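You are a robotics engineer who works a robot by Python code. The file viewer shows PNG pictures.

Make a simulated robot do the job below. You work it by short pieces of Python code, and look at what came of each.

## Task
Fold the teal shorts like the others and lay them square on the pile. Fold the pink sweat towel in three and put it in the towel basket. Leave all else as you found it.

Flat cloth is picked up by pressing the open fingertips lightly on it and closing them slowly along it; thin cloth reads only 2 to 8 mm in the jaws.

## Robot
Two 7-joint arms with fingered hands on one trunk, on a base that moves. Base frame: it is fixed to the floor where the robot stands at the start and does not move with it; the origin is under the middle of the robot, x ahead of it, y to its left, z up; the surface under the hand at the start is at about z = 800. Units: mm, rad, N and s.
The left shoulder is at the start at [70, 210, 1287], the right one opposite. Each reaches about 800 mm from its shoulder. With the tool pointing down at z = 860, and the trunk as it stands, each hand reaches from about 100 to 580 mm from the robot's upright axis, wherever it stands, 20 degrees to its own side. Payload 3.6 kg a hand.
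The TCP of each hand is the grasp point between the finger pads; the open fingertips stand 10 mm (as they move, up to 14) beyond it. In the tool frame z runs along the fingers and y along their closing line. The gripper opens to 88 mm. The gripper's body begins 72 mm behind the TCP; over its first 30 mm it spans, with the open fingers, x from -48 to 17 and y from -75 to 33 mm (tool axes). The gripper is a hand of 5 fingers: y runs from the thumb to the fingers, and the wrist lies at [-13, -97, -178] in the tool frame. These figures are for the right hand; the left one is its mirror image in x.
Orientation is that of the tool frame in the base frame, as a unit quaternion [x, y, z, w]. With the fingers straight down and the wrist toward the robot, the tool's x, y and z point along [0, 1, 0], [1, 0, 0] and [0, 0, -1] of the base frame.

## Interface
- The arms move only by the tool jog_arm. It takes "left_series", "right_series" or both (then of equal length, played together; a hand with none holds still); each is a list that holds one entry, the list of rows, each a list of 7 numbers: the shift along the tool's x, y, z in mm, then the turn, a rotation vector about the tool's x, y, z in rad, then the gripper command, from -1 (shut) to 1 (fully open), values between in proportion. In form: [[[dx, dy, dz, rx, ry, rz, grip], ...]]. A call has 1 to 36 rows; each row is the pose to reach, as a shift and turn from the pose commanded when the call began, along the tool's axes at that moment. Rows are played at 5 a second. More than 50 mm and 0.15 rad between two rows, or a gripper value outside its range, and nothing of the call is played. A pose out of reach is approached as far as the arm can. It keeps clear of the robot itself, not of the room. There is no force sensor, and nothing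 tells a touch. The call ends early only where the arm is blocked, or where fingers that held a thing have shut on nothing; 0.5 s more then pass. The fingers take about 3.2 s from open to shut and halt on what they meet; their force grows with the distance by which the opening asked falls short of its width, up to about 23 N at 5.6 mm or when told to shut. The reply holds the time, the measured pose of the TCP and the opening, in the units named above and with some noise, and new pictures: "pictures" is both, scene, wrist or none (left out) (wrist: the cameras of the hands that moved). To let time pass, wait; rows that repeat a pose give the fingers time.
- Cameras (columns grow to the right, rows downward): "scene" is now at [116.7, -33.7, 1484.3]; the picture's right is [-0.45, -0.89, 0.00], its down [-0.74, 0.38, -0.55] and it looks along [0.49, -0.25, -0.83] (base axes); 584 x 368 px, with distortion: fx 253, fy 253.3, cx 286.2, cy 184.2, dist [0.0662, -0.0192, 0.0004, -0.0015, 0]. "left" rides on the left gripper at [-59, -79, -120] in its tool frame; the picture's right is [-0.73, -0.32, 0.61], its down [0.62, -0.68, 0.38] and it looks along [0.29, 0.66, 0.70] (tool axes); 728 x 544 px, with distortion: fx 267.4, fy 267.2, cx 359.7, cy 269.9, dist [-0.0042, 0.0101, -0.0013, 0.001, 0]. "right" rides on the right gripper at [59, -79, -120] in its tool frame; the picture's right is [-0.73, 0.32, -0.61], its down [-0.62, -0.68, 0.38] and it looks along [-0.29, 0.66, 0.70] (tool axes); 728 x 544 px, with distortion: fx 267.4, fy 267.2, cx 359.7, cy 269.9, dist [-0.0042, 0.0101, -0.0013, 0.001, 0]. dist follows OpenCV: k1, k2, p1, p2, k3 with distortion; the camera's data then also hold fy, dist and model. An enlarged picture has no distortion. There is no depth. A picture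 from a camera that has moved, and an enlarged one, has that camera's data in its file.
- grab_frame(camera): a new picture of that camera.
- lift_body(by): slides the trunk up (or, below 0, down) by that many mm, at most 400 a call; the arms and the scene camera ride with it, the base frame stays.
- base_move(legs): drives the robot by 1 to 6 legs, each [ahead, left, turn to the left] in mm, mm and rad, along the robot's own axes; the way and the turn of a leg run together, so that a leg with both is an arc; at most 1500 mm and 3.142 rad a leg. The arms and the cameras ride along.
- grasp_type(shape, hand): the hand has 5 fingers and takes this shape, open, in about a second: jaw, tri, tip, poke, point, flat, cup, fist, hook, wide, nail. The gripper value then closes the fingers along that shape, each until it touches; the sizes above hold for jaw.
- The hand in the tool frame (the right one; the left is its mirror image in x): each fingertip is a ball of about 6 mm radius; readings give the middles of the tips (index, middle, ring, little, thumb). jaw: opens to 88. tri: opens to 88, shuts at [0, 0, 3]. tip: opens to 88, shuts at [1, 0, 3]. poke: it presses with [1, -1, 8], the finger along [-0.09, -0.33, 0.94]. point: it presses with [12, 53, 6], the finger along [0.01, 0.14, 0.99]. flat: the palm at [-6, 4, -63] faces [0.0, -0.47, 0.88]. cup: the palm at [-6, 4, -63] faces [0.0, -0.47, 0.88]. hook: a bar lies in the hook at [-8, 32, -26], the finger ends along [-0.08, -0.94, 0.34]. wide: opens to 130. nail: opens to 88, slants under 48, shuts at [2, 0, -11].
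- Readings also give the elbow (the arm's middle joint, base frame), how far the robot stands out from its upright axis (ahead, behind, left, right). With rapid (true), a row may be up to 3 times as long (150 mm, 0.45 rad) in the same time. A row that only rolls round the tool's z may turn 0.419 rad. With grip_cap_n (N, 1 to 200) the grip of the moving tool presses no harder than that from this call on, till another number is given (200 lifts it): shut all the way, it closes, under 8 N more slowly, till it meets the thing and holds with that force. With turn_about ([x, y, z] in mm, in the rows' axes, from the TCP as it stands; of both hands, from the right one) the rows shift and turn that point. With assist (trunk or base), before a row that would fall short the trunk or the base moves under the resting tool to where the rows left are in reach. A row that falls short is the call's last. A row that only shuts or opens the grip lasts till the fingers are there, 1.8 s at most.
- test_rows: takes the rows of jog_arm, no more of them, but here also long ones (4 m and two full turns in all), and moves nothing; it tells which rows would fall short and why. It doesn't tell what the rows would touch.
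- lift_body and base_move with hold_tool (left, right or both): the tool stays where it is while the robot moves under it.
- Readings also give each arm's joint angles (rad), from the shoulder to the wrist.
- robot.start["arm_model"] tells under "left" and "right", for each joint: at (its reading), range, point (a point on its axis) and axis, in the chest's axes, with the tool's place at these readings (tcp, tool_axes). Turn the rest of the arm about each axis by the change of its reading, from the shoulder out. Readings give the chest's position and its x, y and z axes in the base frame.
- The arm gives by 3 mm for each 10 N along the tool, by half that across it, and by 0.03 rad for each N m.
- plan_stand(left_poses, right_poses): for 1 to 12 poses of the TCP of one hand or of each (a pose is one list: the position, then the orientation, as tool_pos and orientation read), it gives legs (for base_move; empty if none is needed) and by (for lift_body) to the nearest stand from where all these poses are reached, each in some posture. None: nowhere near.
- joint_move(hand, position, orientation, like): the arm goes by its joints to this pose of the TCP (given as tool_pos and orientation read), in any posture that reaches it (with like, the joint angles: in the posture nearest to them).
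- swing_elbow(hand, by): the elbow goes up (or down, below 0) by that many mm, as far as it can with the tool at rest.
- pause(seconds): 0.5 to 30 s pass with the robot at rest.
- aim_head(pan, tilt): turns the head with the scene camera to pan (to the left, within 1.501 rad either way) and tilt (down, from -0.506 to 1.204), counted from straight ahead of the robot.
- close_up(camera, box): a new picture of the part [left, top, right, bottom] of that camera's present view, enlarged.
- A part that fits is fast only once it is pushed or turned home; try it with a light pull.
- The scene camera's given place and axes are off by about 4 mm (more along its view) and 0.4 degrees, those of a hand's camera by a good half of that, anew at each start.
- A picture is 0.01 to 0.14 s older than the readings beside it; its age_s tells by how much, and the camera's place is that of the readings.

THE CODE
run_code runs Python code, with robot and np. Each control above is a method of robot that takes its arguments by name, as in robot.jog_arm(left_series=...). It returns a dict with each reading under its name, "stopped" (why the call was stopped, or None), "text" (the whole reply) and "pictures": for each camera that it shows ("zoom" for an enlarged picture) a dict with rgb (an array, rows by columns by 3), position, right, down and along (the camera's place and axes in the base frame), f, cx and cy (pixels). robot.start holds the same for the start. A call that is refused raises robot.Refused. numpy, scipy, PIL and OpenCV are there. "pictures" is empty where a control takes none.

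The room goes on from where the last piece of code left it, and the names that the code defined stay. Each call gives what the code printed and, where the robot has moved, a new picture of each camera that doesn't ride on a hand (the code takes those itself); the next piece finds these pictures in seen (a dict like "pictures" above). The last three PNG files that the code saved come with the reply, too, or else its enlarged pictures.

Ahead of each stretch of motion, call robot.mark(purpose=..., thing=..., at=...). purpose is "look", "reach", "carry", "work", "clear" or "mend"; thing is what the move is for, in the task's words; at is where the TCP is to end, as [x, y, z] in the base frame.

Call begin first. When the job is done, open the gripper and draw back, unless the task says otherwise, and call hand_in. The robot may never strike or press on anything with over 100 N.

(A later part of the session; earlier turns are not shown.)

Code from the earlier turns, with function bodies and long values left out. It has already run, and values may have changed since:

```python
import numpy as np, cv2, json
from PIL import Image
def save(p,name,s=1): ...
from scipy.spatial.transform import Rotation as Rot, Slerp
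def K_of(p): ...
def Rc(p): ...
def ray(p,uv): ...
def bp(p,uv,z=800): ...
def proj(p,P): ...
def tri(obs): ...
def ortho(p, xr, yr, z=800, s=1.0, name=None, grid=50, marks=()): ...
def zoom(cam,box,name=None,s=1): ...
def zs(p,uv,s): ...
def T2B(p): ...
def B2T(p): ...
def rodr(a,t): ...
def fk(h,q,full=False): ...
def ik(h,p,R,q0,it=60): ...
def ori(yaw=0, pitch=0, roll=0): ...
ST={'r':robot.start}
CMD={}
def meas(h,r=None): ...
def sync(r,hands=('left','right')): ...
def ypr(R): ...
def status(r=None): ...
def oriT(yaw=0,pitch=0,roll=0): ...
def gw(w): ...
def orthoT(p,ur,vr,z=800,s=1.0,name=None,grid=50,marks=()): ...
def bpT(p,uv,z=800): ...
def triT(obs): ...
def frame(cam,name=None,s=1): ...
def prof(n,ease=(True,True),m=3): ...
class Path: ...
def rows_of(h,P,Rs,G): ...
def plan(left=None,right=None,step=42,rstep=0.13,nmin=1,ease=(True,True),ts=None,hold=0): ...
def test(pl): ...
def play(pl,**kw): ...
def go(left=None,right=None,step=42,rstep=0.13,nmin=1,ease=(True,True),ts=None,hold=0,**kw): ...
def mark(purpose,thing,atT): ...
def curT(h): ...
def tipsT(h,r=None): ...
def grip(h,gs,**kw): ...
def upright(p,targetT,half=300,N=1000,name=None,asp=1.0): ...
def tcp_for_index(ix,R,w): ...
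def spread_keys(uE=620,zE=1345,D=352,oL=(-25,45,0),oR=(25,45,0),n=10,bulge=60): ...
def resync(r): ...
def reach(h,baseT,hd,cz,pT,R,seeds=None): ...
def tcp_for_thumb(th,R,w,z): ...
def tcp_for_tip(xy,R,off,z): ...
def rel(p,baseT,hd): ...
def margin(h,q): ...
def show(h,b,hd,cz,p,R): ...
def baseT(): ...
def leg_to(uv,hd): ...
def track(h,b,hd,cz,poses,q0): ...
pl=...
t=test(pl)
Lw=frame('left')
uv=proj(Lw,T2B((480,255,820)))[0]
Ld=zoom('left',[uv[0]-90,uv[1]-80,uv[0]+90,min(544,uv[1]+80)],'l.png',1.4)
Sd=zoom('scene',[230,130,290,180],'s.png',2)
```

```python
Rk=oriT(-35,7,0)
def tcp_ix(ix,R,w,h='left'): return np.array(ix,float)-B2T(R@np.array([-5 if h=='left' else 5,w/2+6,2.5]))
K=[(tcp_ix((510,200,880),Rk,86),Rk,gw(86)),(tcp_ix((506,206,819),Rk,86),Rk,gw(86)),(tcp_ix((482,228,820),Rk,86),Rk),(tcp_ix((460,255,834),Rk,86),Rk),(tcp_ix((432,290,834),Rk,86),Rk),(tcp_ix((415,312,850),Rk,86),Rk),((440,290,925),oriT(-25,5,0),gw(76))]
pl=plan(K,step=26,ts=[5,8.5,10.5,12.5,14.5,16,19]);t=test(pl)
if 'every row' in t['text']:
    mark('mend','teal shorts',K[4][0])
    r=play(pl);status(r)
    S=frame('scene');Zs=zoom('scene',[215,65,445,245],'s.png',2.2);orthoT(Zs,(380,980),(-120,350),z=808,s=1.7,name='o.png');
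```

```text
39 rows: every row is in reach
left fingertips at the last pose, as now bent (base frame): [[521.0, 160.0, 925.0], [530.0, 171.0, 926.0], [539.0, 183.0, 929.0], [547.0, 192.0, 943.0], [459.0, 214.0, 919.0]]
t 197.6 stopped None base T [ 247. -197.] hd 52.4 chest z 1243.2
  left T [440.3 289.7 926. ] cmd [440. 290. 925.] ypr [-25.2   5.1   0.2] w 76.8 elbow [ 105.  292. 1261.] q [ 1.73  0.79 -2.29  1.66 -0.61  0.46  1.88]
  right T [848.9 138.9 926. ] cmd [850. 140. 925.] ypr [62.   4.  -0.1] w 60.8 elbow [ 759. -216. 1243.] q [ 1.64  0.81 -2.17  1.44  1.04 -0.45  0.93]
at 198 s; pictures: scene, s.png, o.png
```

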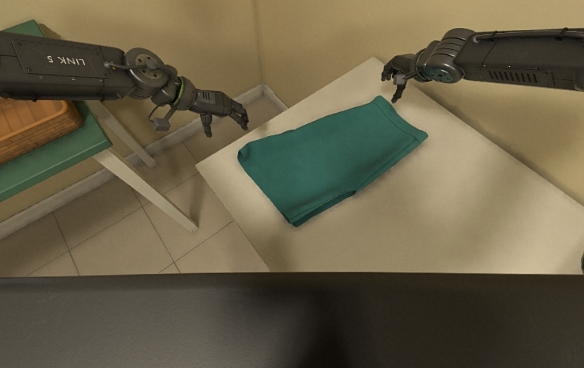

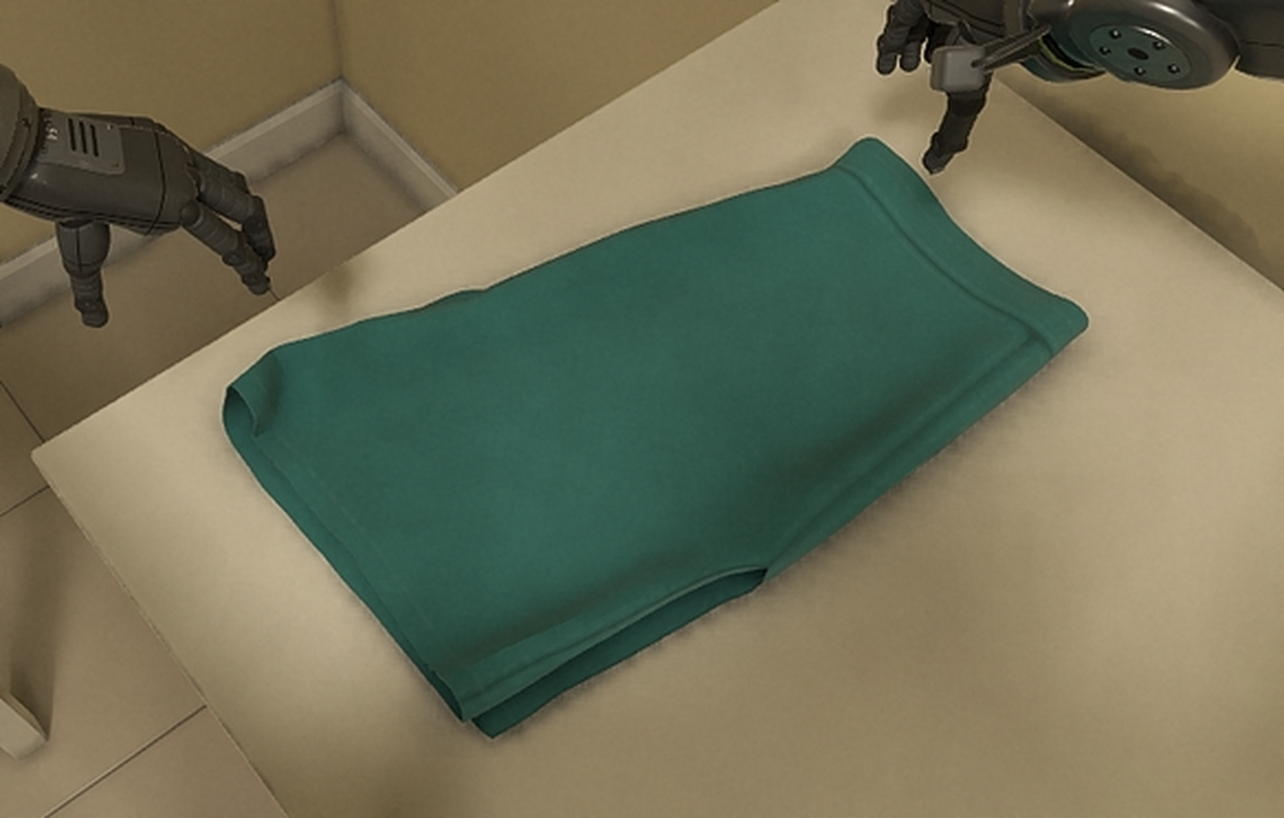

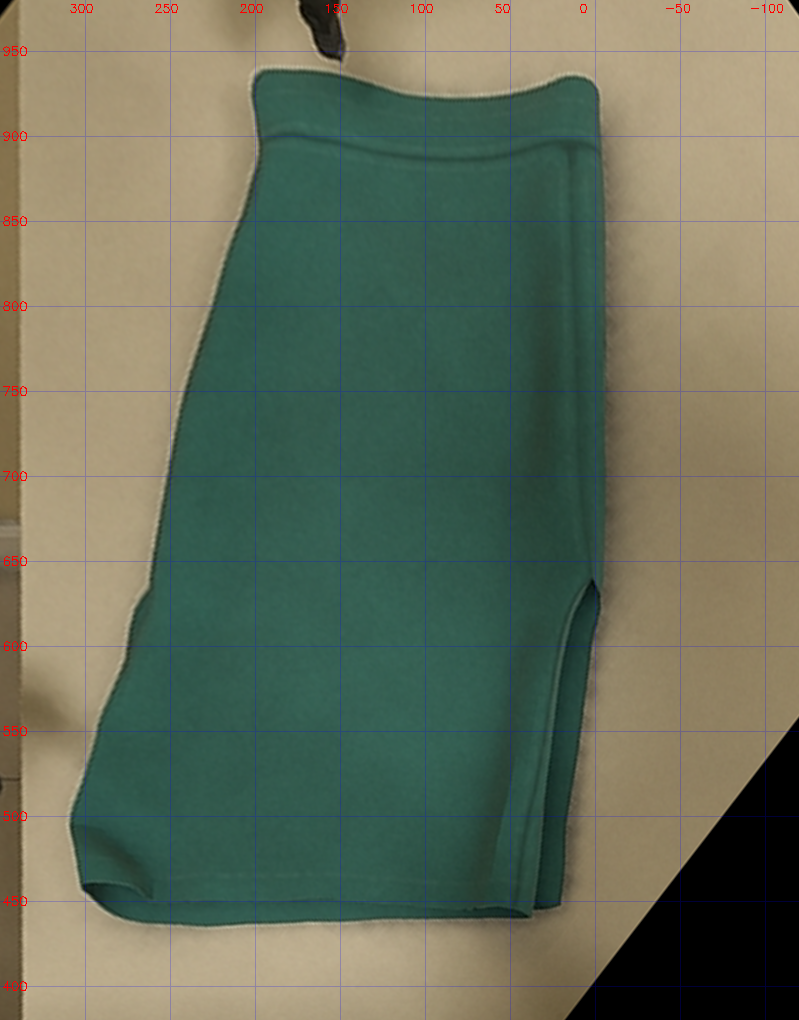

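```python
mark('reach','teal shorts',(890,160,880))
leg=leg_to((238,6),3);print(leg)
r=robot.base_move(legs=[leg]);resync(r)
pl=plan([((800,165,905),oriT(-35,4),gw(60)),((885,163,880),oriT(-16,4),gw(46))],[((875,-120,915),oriT(14,4),gw(54)),((888,6,880),oriT(16,4),gw(46))],step=38);t=test(pl)
S=frame('scene');Zs=zoom('scene',[160,70,400,275],'s.png',2.2);orthoT(Zs,(380,980),(-120,350),z=808,s=1.7,name='o.png');
```

```text
[88.86287074375423, 190.03206821701707, -0.8623156204354726]
t 200.5 stopped None base T [237.   4.] hd 3.1 chest z 1243.2
  left T [732.8 178.4 925.9] cmd [732.8 178.4 925.9] ypr [-74.5   5.2   0.2] w 76.8 elbow [ 516.  434. 1261.] q [ 1.73  0.79 -2.29  1.66 -0.61  0.46  1.88]
  right T [ 885.6 -229.7  925.8] cmd [ 885.6 -229.7  925.8] ypr [12.7  4.  -0.1] w 60.8 elbow [ 558. -393. 1243.] q [ 1.64  0.81 -2.17  1.44  1.04 -0.45  0.93]
12 rows: left hand would fall short: row 6, 7, 8, 9, 10, 11, 12 (row 6: joint 3 at its end (1 is at the shoulder); short by 11.0 mm and 0.087 rad; another posture of the arm reaches the last pose; with assist the robot looks for a place from which the rows are in reach)
left fingertips at the last pose, as now bent (base frame): [[935.0, -55.0, 880.0], [942.0, -42.0, 880.0], [949.0, -30.0, 883.0], [955.0, -19.0, 897.0], [860.0, -8.0, 874.0]]
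right fingertips at the last pose, as now bent (base frame): [[905.0, -176.0, 879.0], [906.0, -190.0, 880.0], [906.0, -204.0, 883.0], [905.0, -216.0, 893.0], [832.0, -186.0, 875.0]]
at 201 s; pictures: scene, s.png, o.png
```

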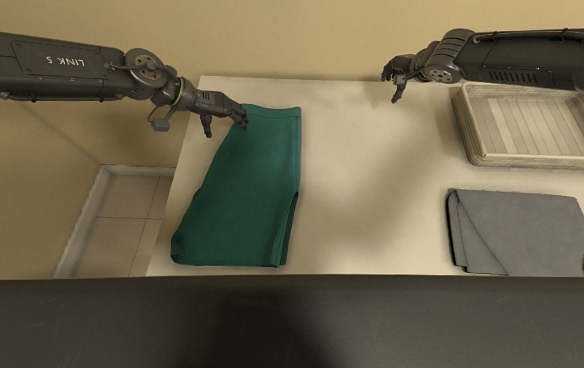

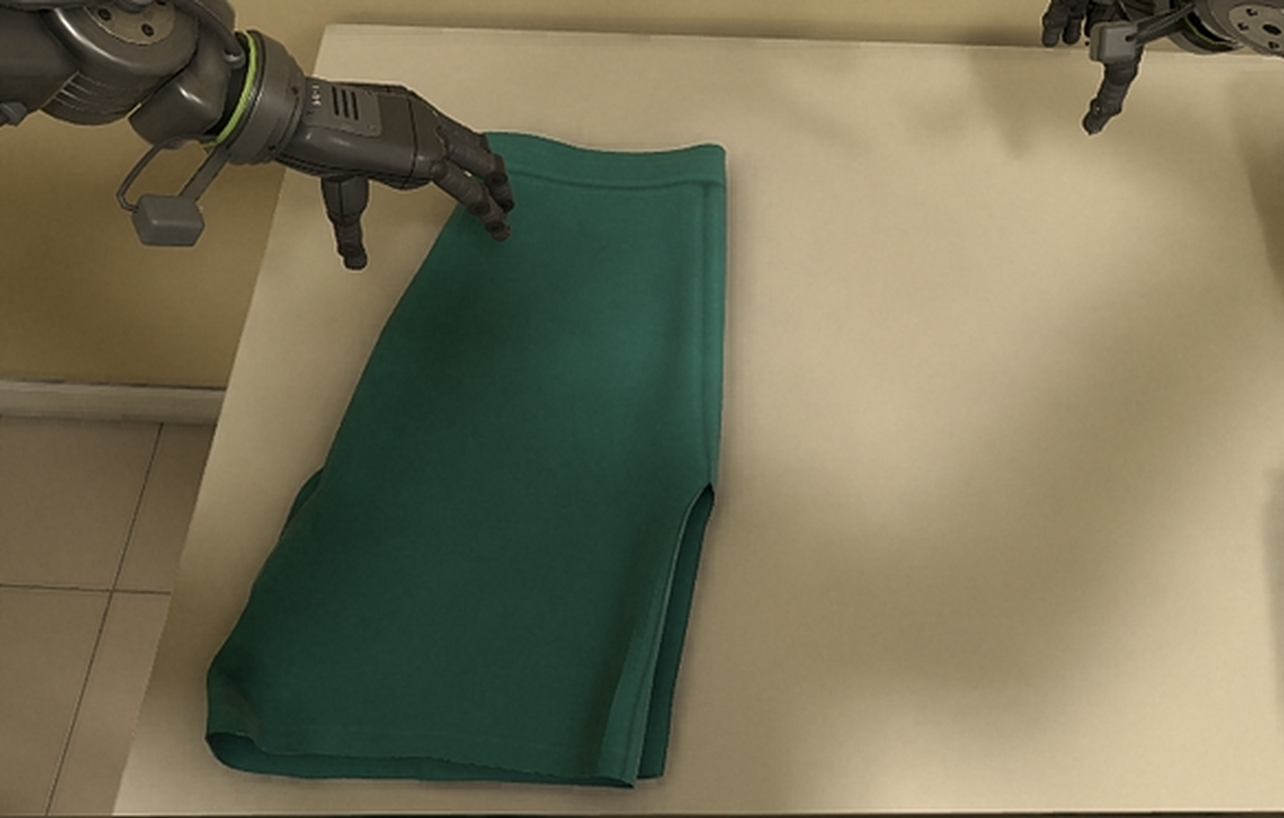

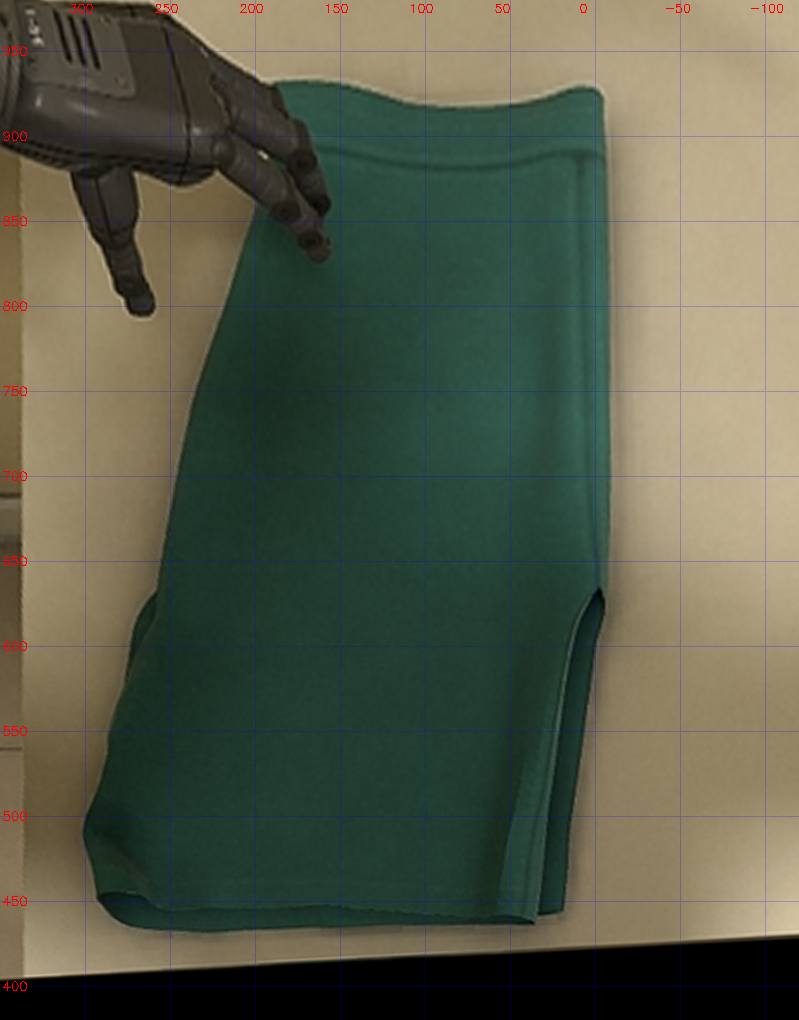

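```python
KR=[((875,-120,915),oriT(14,4),gw(54)),((888,6,880),oriT(16,4),gw(46))]
for KL in ([((760,170,905),oriT(-20,4),gw(60)),((885,163,880),oriT(-16,4),gw(46))],
           [((790,168,880),oriT(-40,0),gw(60)),((885,163,872),oriT(-16,2),gw(46))],
           [((770,168,900),oriT(-25,-8,5),gw(60)),((885,163,875),oriT(-12,2),gw(46))]):
    pl=plan(KL,KR,step=38);t=test(pl)
```

```text
17 rows: every row is in reach
left fingertips at the last pose, as now bent (base frame): [[935.0, -55.0, 880.0], [942.0, -42.0, 880.0], [949.0, -30.0, 883.0], [955.0, -19.0, 897.0], [860.0, -8.0, 874.0]]
right fingertips at the last pose, as now bent (base frame): [[905.0, -176.0, 879.0], [906.0, -190.0, 880.0], [906.0, -204.0, 883.0], [905.0, -216.0, 893.0], [832.0, -186.0, 875.0]]
12 rows: left hand would fall short: row 7, 8, 9, 10, 11, 12 (row 7: joint 3, 7 at its end (1 is at the shoulder); short by 15.0 mm and 0.122 rad; another posture of the arm reaches the last pose; with assist the robot looks for a place from which the rows are in reach)
left fingertips at the last pose, as now bent (base frame): [[935.0, -55.0, 871.0], [942.0, -42.0, 871.0], [949.0, -30.0, 874.0], [955.0, -19.0, 888.0], [859.0, -8.0, 867.0]]
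right fingertips at the last pose, as now bent (base frame): [[905.0, -176.0, 879.0], [906.0, -190.0, 880.0], [906.0, -204.0, 883.0], [905.0, -216.0, 893.0], [832.0, -186.0, 875.0]]
16 rows: left hand would fall short: row 9, 10, 11, 12, 13, 14, 15, 16 (row 9: joint 6, 7 at its end (1 is at the shoulder); short by 3.0 mm and 0.052 rad; another posture of the arm reaches the last pose; with assist the robot looks for a place from which the rows are in reach)
left fingertips at the last pose, as now bent (base frame): [[937.0, -52.0, 874.0], [943.0, -39.0, 874.0], [949.0, -27.0, 877.0], [954.0, -15.0, 891.0], [858.0, -11.0, 870.0]]
right fingertips at the last pose, as now bent (base frame): [[905.0, -176.0, 879.0], [906.0, -190.0, 880.0], [906.0, -204.0, 883.0], [905.0, -216.0, 893.0], [832.0, -186.0, 875.0]]
at 201 s; pictures: scene
```

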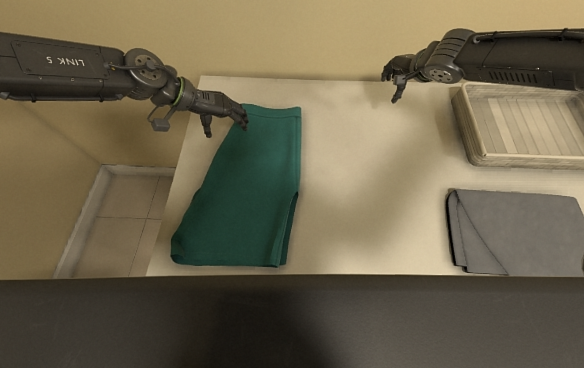

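```python
KL=[((760,170,905),oriT(-20,4),gw(60)),((885,163,880),oriT(-16,4),gw(46))]
r=go(KL,KR,step=38)
Lw=frame('left');Rw=frame('right');S=frame('scene','s.png',1.6)
Lz=zoom('left',[330,230,560,430],'l.png',1.3);Rz=zoom('right',[170,230,400,430],'r.png',1.3)
```

```text
t 206.7 stopped None base T [237.   4.] hd 3.1 chest z 1243.0
  left T [884.7 163.3 880.2] cmd [885. 163. 880.] ypr [-16.    4.1   0.1] w 45.6 elbow [ 493.  243. 1008.] q [ 0.61  0.06 -0.23  1.24 -2.86  1.11  3.  ]
  right T [888.2   6.4 880.1] cmd [888.   6. 880.] ypr [16.1  4.2  0.2] w 46.7 elbow [ 618. -238. 1187.] q [ 1.43  0.26 -2.    1.18  0.83 -0.65  1.25]
at 207 s; pictures: scene, s.png, l.png, r.png
```

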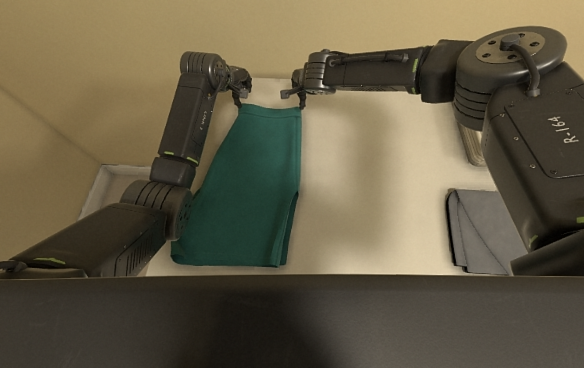

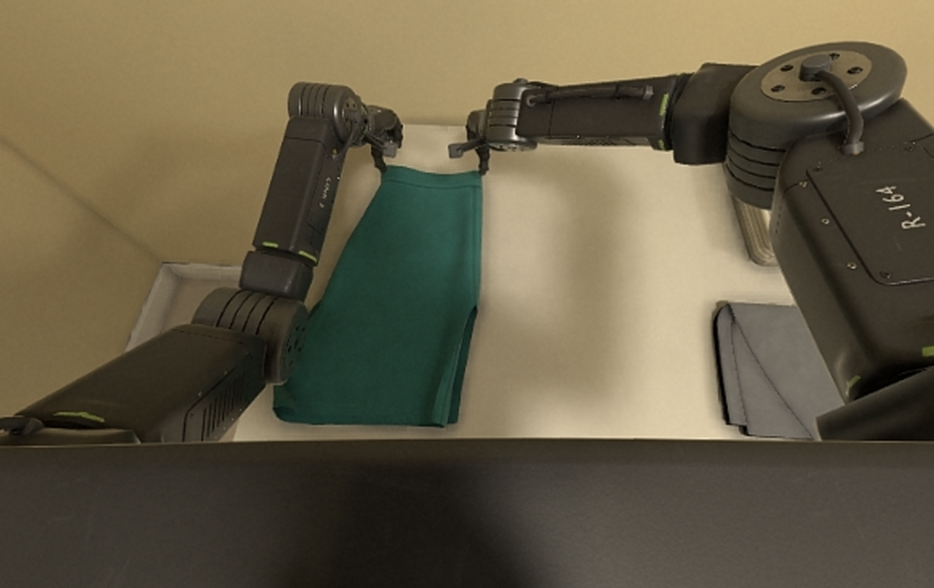

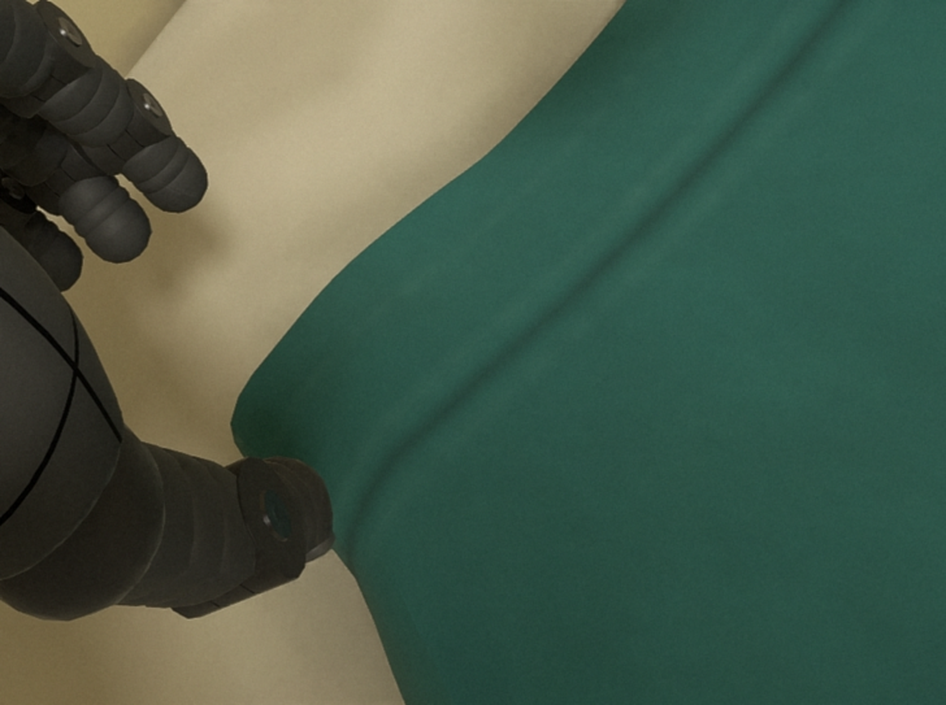

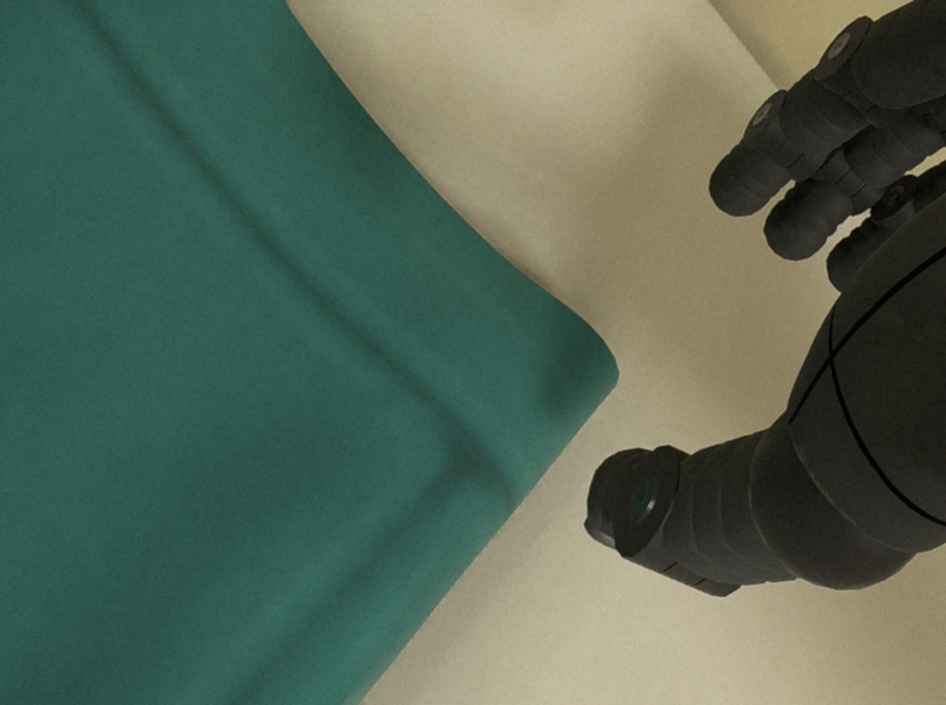

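```python
def chest():
    r=ST['r'];return np.array(r['chest position']),np.array(r['chest axes']).T
def fkT(h,q):
    c,A=chest();P,R,pts,ax=fk(h,q,True);return B2T(c+A@P),A@R,B2T(c+pts@A.T)
def ikT(h,pT,R,q0):
    c,A=chest();return ik(h,A.T@(T2B(pT)-c),A.T@R,q0,80)
qa=np.array(ST['r']['left_joint angles'])
for like in ([1.2,0.5,-1.8,1.2,0.6,-0.6,1.2],[0.9,0.5,-1.2,1.2,0.5,-0.8,0.7],[0.7,0.3,-0.6,1.2,0.3,-1.0,0.2]):
    qb,e,er=ikT('left',(880,165,885),oriT(-14,4),np.array(like));print(qb.round(2),e.round(1))
    for s in np.linspace(0,1,7):
        P,R,pts=fkT('left',qa+(qb-qa)*s);print('   ',P.round(),ypr(R).round(),pts[3].round())
Sz=zoom('scene',[225,85,315,135],'s.png',2)
print('L corner',triT([zs(Lz,(232,420),1.3),zs(Zs,(470,135),2.2)]))
print('R seam',triT([zs(Rz,(470,460),1.3),zs(Zs,(708,186),2.2)]),'R corner',triT([zs(Rz,(617,372),1.3),zs(Zs,(722,148),2.2)]))
for z in (815,830): print(z,[bpT(*zs(Lz,uv,1.3),z).round() for uv in [(232,420),(350,262),(490,152),(355,575)]],[bpT(*zs(Rz,uv,1.3),z).round() for uv in [(617,372),(560,300),(400,150),(515,505)]])
```

```text
[ 1.37  0.51 -1.87  1.27  0.89 -0.58  0.93] 0.2
    [882. 164. 881.] [-16.   4.   0.] [ 494.  244. 1007.]
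    [900.  40. 972.] [-43.  26.  -1.] [ 519.  261. 1033.]
    [ 885.  -34. 1044.] [-57.  44.   1.] [ 539.  279. 1060.]
    [ 886.  -54. 1076.] [-56.  54.  -2.] [ 553.  298. 1089.]
    [ 910.  -25. 1050.] [-45.  50.  -7.] [ 562.  318. 1119.]
    [923.  52. 973.] [-28.  31.  -7.] [ 566.  339. 1148.]
    [880. 165. 885.] [-14.   4.  -0.] [ 564.  362. 1178.]
[ 0.99  0.5  -1.2   1.27  0.71 -0.84  0.55] 0.1
    [882. 164. 881.] [-16.   4.   0.] [ 494.  244. 1007.]
    [911.  76. 960.] [-39.  29.  -0.] [ 506.  262. 1020.]
    [ 923.   36. 1040.] [-44.  51.   2.] [ 515.  281. 1034.]
    [ 943.   48. 1083.] [-36.  62.  -0.] [ 523.  300. 1049.]
    [ 966.   89. 1059.] [-23.  56.  -5.] [ 528.  319. 1064.]
    [955. 133. 977.] [-12.  35.  -4.] [ 531.  338. 1079.]
    [880. 165. 885.] [-14.   4.   0.] [ 531.  357. 1095.]
[ 0.69  0.27 -0.58  1.27  0.45 -1.05  0.17] 0.1
    [882. 164. 881.] [-16.   4.   0.] [ 494.  244. 1007.]
    [918.  94. 953.] [-35.  31.   0.] [ 496.  253. 1010.]
    [ 944.   85. 1036.] [-33.  56.   4.] [ 498.  263. 1013.]
    [ 969.  129. 1076.] [-18.  67.   1.] [ 500.  272. 1016.]
    [ 981.  183. 1043.] [-2. 57. -3.] [ 501.  281. 1020.]
    [956. 197. 959.] [ 2. 32. -0.] [ 502.  291. 1023.]
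    [880. 165. 885.] [-14.   4.   0.] [ 502.  300. 1027.]
L corner (array([901.9, 187.9, 834.7]), [3.0, 3.0])
R seam (array([869.7,   8.5, 827.2]), [0.7, 0.7]) R corner (array([906.4,  -1.1, 827.6]), [0.8, 0.8])
815 [array([915., 192., 815.]), array([917., 146., 815.]), array([907., 107., 815.]), array([869., 191., 815.])] [array([915.,  -3., 815.]), array([915.,  18., 815.]), array([908.,  66., 815.]), array([876.,  -6., 815.])]
830 [array([904., 187., 830.]), array([906., 144., 830.]), array([897., 109., 830.]), array([862., 186., 830.])] [array([904.,   0., 830.]), array([905.,  19., 830.]), array([898.,  63., 830.]), array([869.,  -2., 830.])]
at 207 s; pictures: s.png
```

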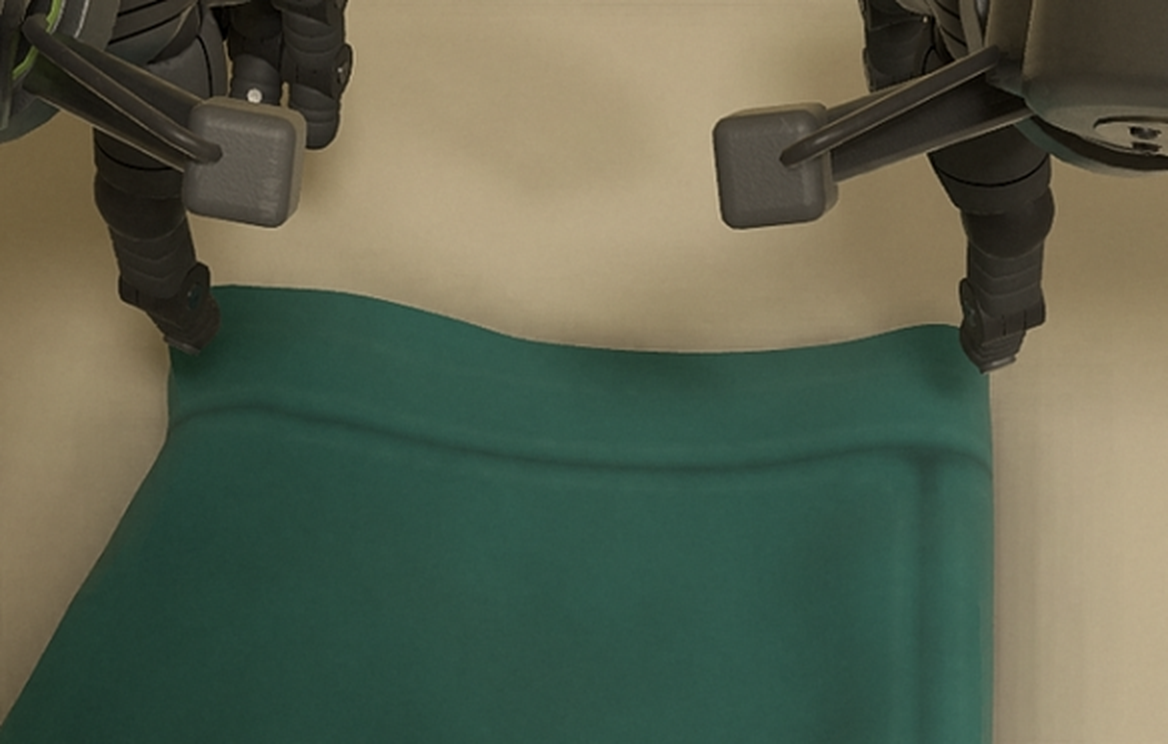

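```python
def jmove(h,pT,R,like):
    r=robot.joint_move(hand=h,position=[float(x) for x in T2B(pT)],orientation=[float(x) for x in Rot.from_matrix(R).as_quat()],like=[float(x) for x in like])
    ST['r']=r;CMD[h][0]=T2B(pT);CMD[h][1]=R;status(r);return r
qb,e,er=ikT('left',(878,164,880),oriT(-12,3),np.array([0.9,0.5,-1.1,1.2,0.5,-0.8,0.6]));print(qb)
mark('mend','teal shorts',(878,164,880))
try: r=jmove('left',(878,164,880),oriT(-12,3),qb)
except robot.Refused as e: print('refused',e)
```

```text
[ 0.93148431  0.46658883 -1.107976    1.265116    0.65471712 -0.89651831  0.5425184 ]
t 210.5 stopped None base T [237.   4.] hd 3.1 chest z 1242.8
  left T [878.4 164.8 879.8] cmd [878. 164. 880.] ypr [-12.1   2.9  -0.4] w 45.6 elbow [ 523.  347. 1079.] q [ 0.91  0.47 -1.07  1.28  0.65 -0.91  0.52]
  right T [888.    5.7 880.1] cmd [888.   6. 880.] ypr [16.1  4.2  0.2] w 46.7 elbow [ 618. -239. 1187.] q [ 1.43  0.26 -2.    1.19  0.83 -0.66  1.25]
at 210 s; pictures: scene
```

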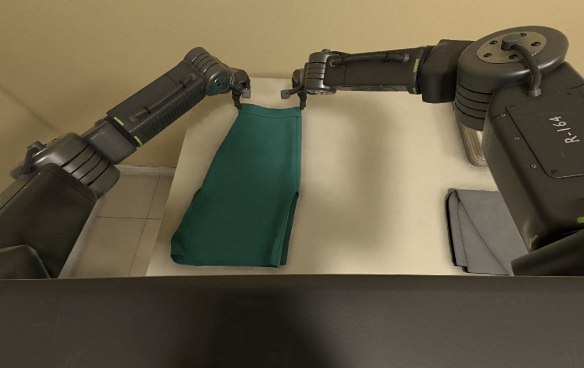

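```python
mark('reach','teal shorts',(896,157,810))
RL=oriT(-10,-1);RR_=oriT(13,-1)
pl=plan([((896,157,848),RL,gw(46)),((896,157,809.3),RL,gw(46))],[((896,15,848),RR_,gw(46)),((896,15,809.3),RR_,gw(46))],step=18,ts=[1,2.3]);t=test(pl)
if 'every row' in t['text']:
    r=play(pl);status(r);print(tipsT('left'),tipsT('right'))
    zoom('left',[280,190,520,430],'l.png',1.2);zoom('right',[210,190,450,430],'r.png',1.2)
```

```text
8 rows: every row is in reach
left fingertips at the last pose, as now bent (base frame): [[934.0, -53.0, 806.0], [939.0, -40.0, 806.0], [945.0, -28.0, 809.0], [951.0, -16.0, 819.0], [882.0, -26.0, 807.0]]
right fingertips at the last pose, as now bent (base frame): [[908.0, -171.0, 805.0], [909.0, -185.0, 806.0], [909.0, -199.0, 809.0], [910.0, -212.0, 819.0], [849.0, -177.0, 807.0]]
t 212.6 stopped None base T [237.   4.] hd 3.1 chest z 1244.0
  left T [896.3 157.5 813.3] cmd [896.  157.  809.3] ypr [-10.   -1.1   0. ] w 46.0 elbow [ 541.  288. 1072.] q [ 0.92  0.26 -1.08  0.85  0.68 -0.76  0.4 ]
  right T [895.8  15.  813.1] cmd [896.   15.  809.3] ypr [12.9 -1.  -0.2] w 46.4 elbow [ 606. -176. 1140.] q [ 1.26  0.06 -2.02  0.75  1.08 -0.57  1.  ]
[[923.7 147.5 809.1]
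 [926.4 161.7 809.8]
 [929.8 174.6 812.5]
 [933.3 187.7 822.1]
 [867.3 163.9 811.6]] [[923.3  25.8 808.7]
 [927.9  13.3 810.3]
 [929.8  -1.1 812.2]
 [934.3 -13.  822.7]
 [867.7   8.6 811.2]]
at 213 s; pictures: scene, l.png, r.png
```

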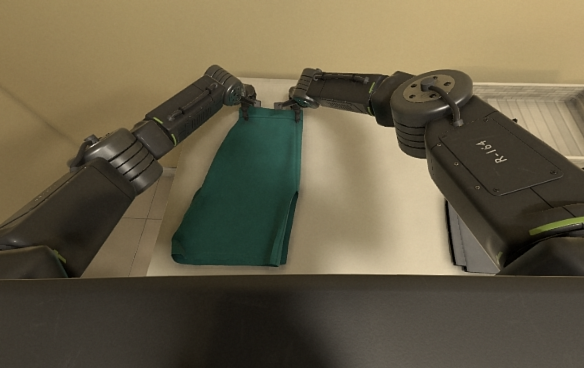

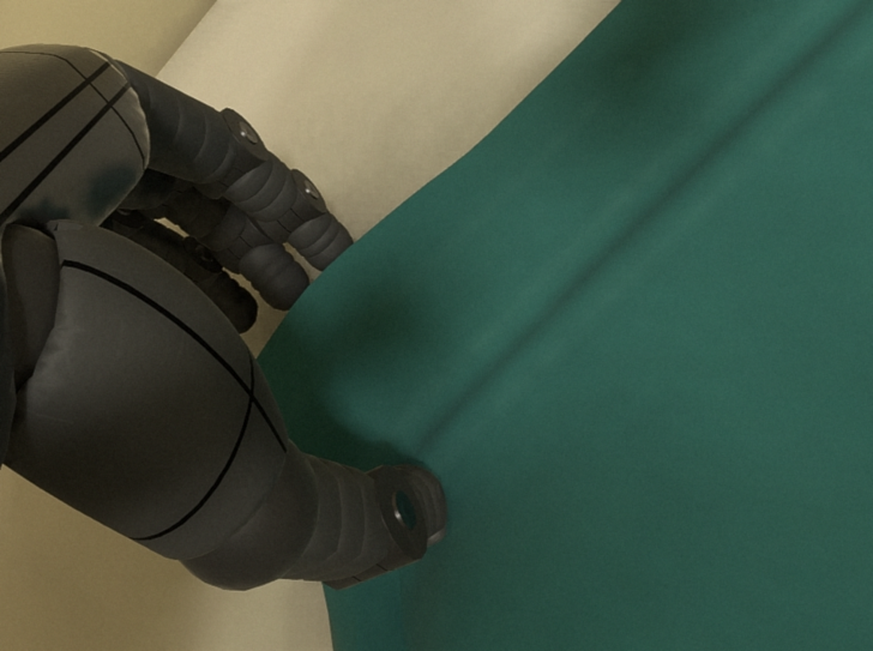

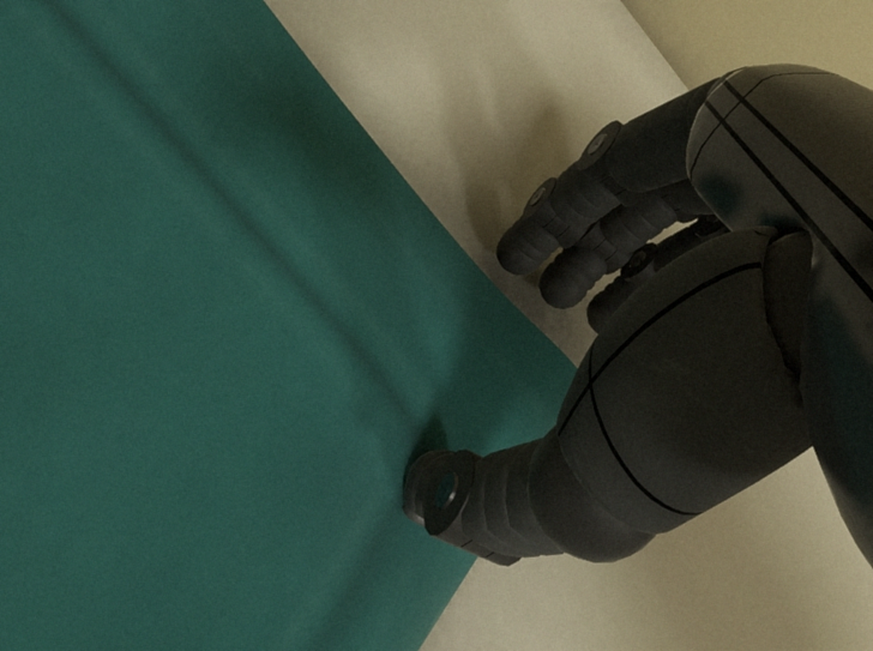

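```python
r=go([((895,157,807.8),oriT(-10,-2),gw(44)),((882,159,808.3),oriT(-10,-2),-1)],[((895,15,807.8),oriT(13,-2),gw(44)),((882,12,808.3),oriT(13,-2),-1)],ts=[1,14],nmin=15,ease=(False,False),hold=2,grip_cap_n=12)
print(tipsT('left'),tipsT('right'))
zoom('left',[280,190,520,430],'l.png',1.2);zoom('right',[210,190,450,430],'r.png',1.2);
```

```text
t 217.4 stopped None base T [237.   4.] hd 3.1 chest z 1243.9
  left T [883.4 158.3 812.5] cmd [882.  159.  808.3] ypr [-10.1  -1.6  -0.2] w 12.9 elbow [ 533.  301. 1066.] q [ 0.89  0.31 -1.08  0.96  0.66 -0.8   0.44]
  right T [883.   12.7 812.3] cmd [882.   12.  808.3] ypr [13.1 -1.7 -0.1] w 11.0 elbow [ 608. -190. 1144.] q [ 1.28  0.1  -2.02  0.86  1.01 -0.6   1.09]
[[891.2 152.1 809.1]
 [898.8 164.2 810.3]
 [893.9 179.7 811.4]
 [898.3 192.5 822.3]
 [877.4 158.2 812.4]] [[889.9  19.1 809.3]
 [897.8   7.7 808.7]
 [895.1  -8.1 812. ]
 [899.5 -20.6 821.2]
 [877.6  13.9 812.5]]
at 217 s; pictures: scene, l.png, r.png
```

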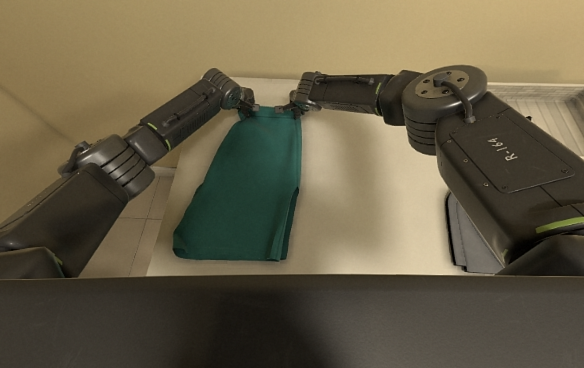

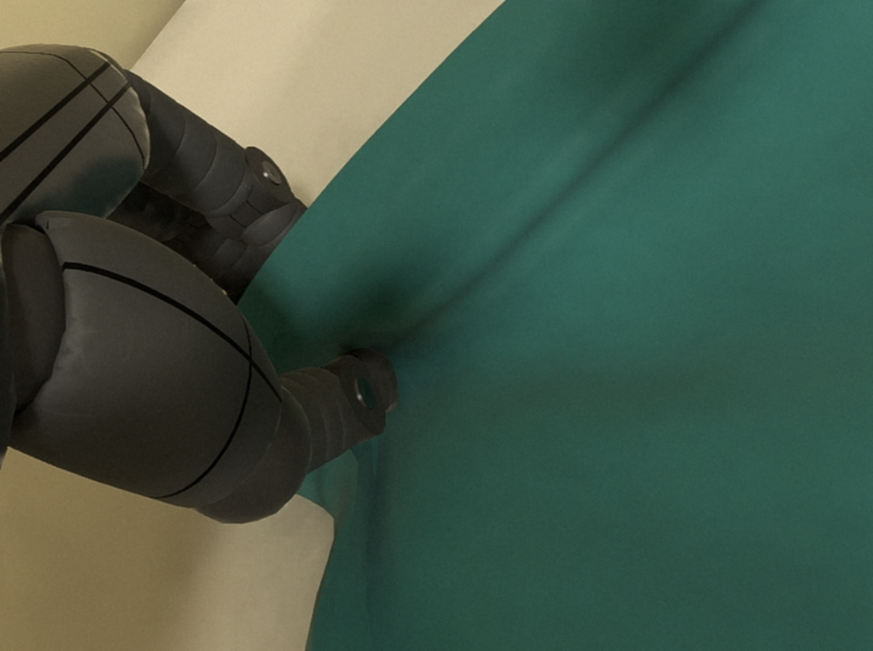

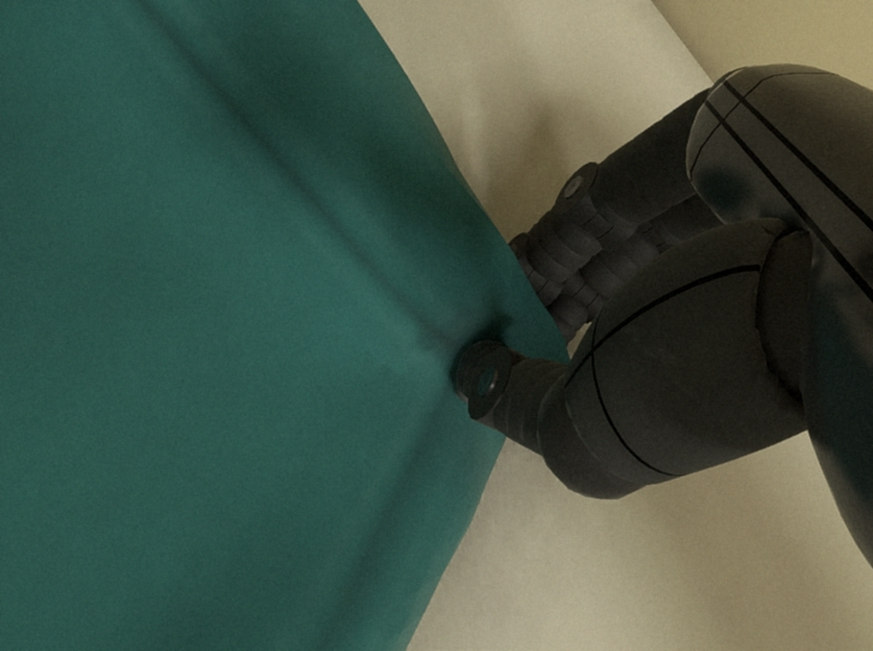

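```python
mark('work','teal shorts',(770,160,925))
pl=plan([((868,160,835),oriT(-11,0)),((825,161,885),oriT(-12,3)),((770,161,925),oriT(-14,5))],[((868,11,835),oriT(13,0)),((825,10,885),oriT(14,3)),((770,10,925),oriT(15,5))],step=22,ts=[1,3,5]);t=test(pl)
if 'every row' in t['text']:
    r=play(pl);status(r)
    S=frame('scene');zoom('scene',[160,70,400,275],'s.png',2.2);frame('left','l.png',1.2);frame('right','r.png',1.2)
```

```text
11 rows: every row is in reach
left fingertips at the last pose, as now bent (base frame): [[793.0, -15.0, 923.0], [803.0, -5.0, 923.0], [803.0, 11.0, 925.0], [809.0, 22.0, 936.0], [781.0, -5.0, 925.0]]
right fingertips at the last pose, as now bent (base frame): [[763.0, -149.0, 923.0], [768.0, -163.0, 923.0], [762.0, -177.0, 926.0], [763.0, -190.0, 936.0], [749.0, -153.0, 925.0]]
t 220.2 stopped None base T [237.   4.] hd 3.1 chest z 1242.4
  left T [770.1 161.4 925.3] cmd [770. 161. 925.] ypr [-13.9   4.6   0.1] w 6.8 elbow [ 465.  416. 1076.] q [ 0.77  0.73 -1.03  1.9   0.53 -1.13  0.76]
  right T [770.   10.1 925.1] cmd [770.  10. 925.] ypr [15.   4.9 -0.1] w 2.3 elbow [ 611. -292. 1219.] q [ 1.53  0.44 -2.    1.83  0.58 -1.03  1.62]
at 220 s; pictures: scene, s.png, l.png, r.png
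```

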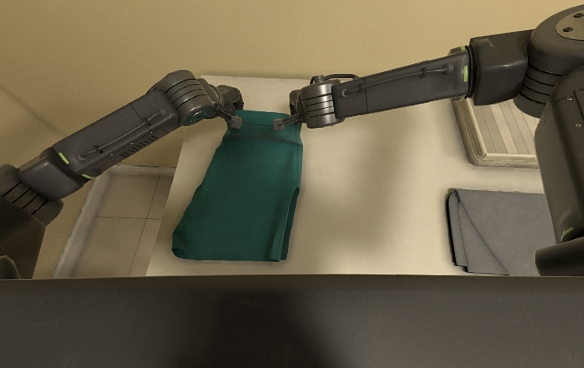

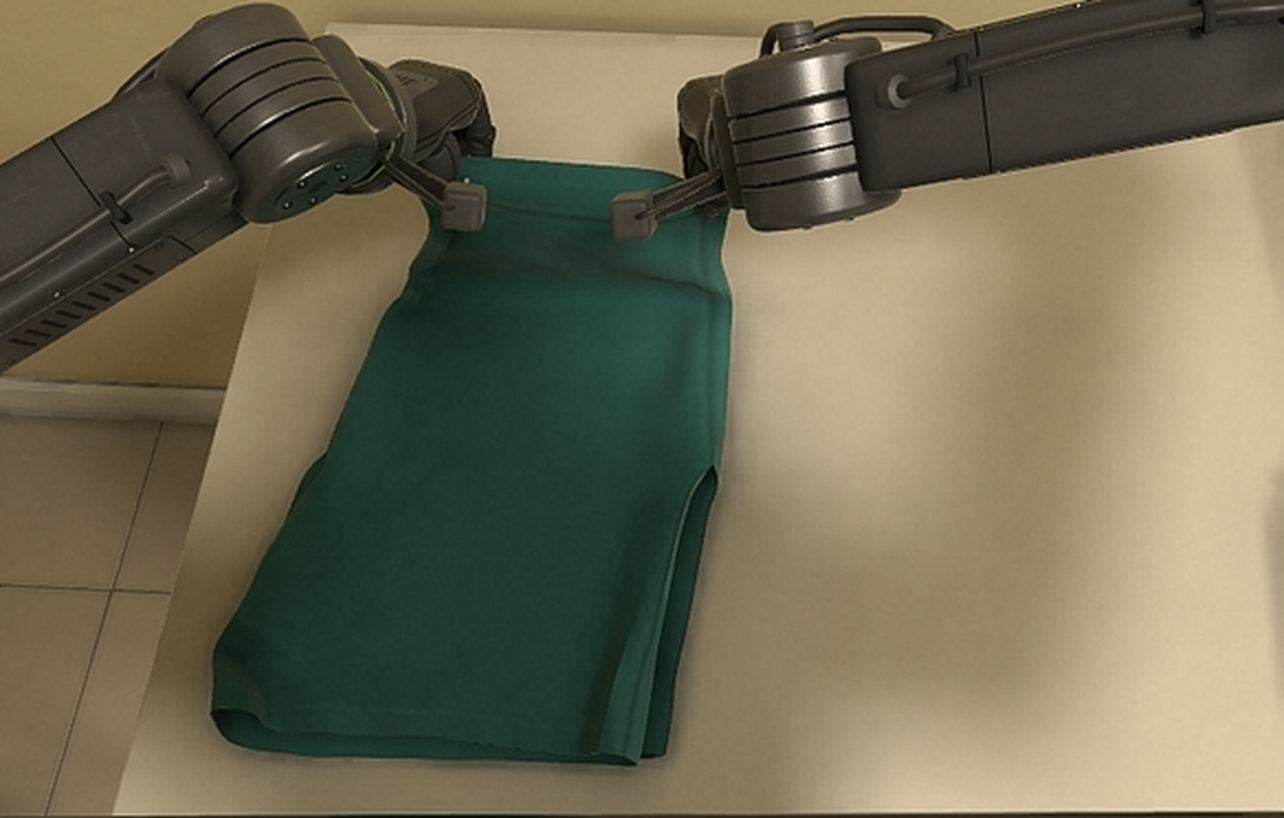

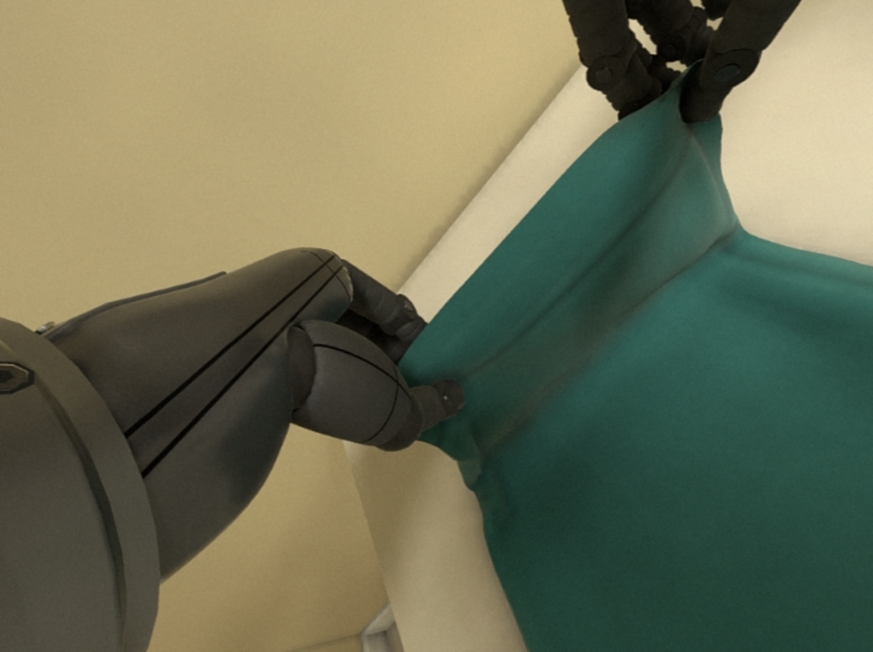

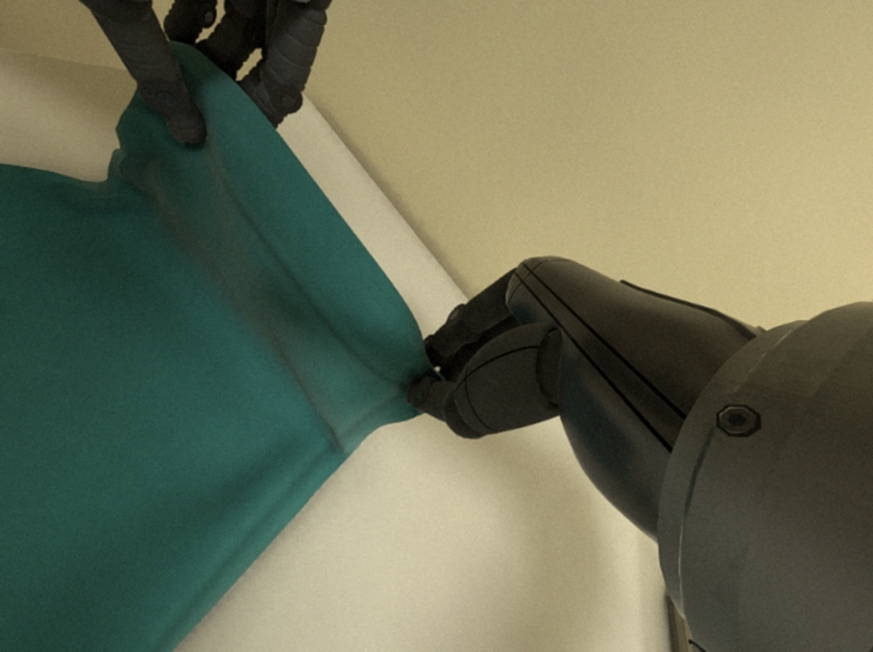

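```python
Lw=frame('left');Rw=frame('right');S=frame('scene')
pts=[(915,170,810),(880,172,806),(850,195,805),(915,100,803),(915,0,805),(860,-5,805)]
out=[]
for p,s in ((Lw,1),(Rw,1)):
    im=p['rgb'].copy()
    for q in proj(p,T2B(pts)): cv2.circle(im,(int(q[0]),int(q[1])),4,(255,0,0),1)
    out.append(im)
Image.fromarray(np.hstack(out)).save('lr.png')
Zs=zoom('scene',[160,70,400,275]);orthoT(Zs,(380,980),(-120,350),z=808,s=1.5,name='o.png',marks=pts);
```

```text
at 220 s; pictures: lr.png, o.png
```

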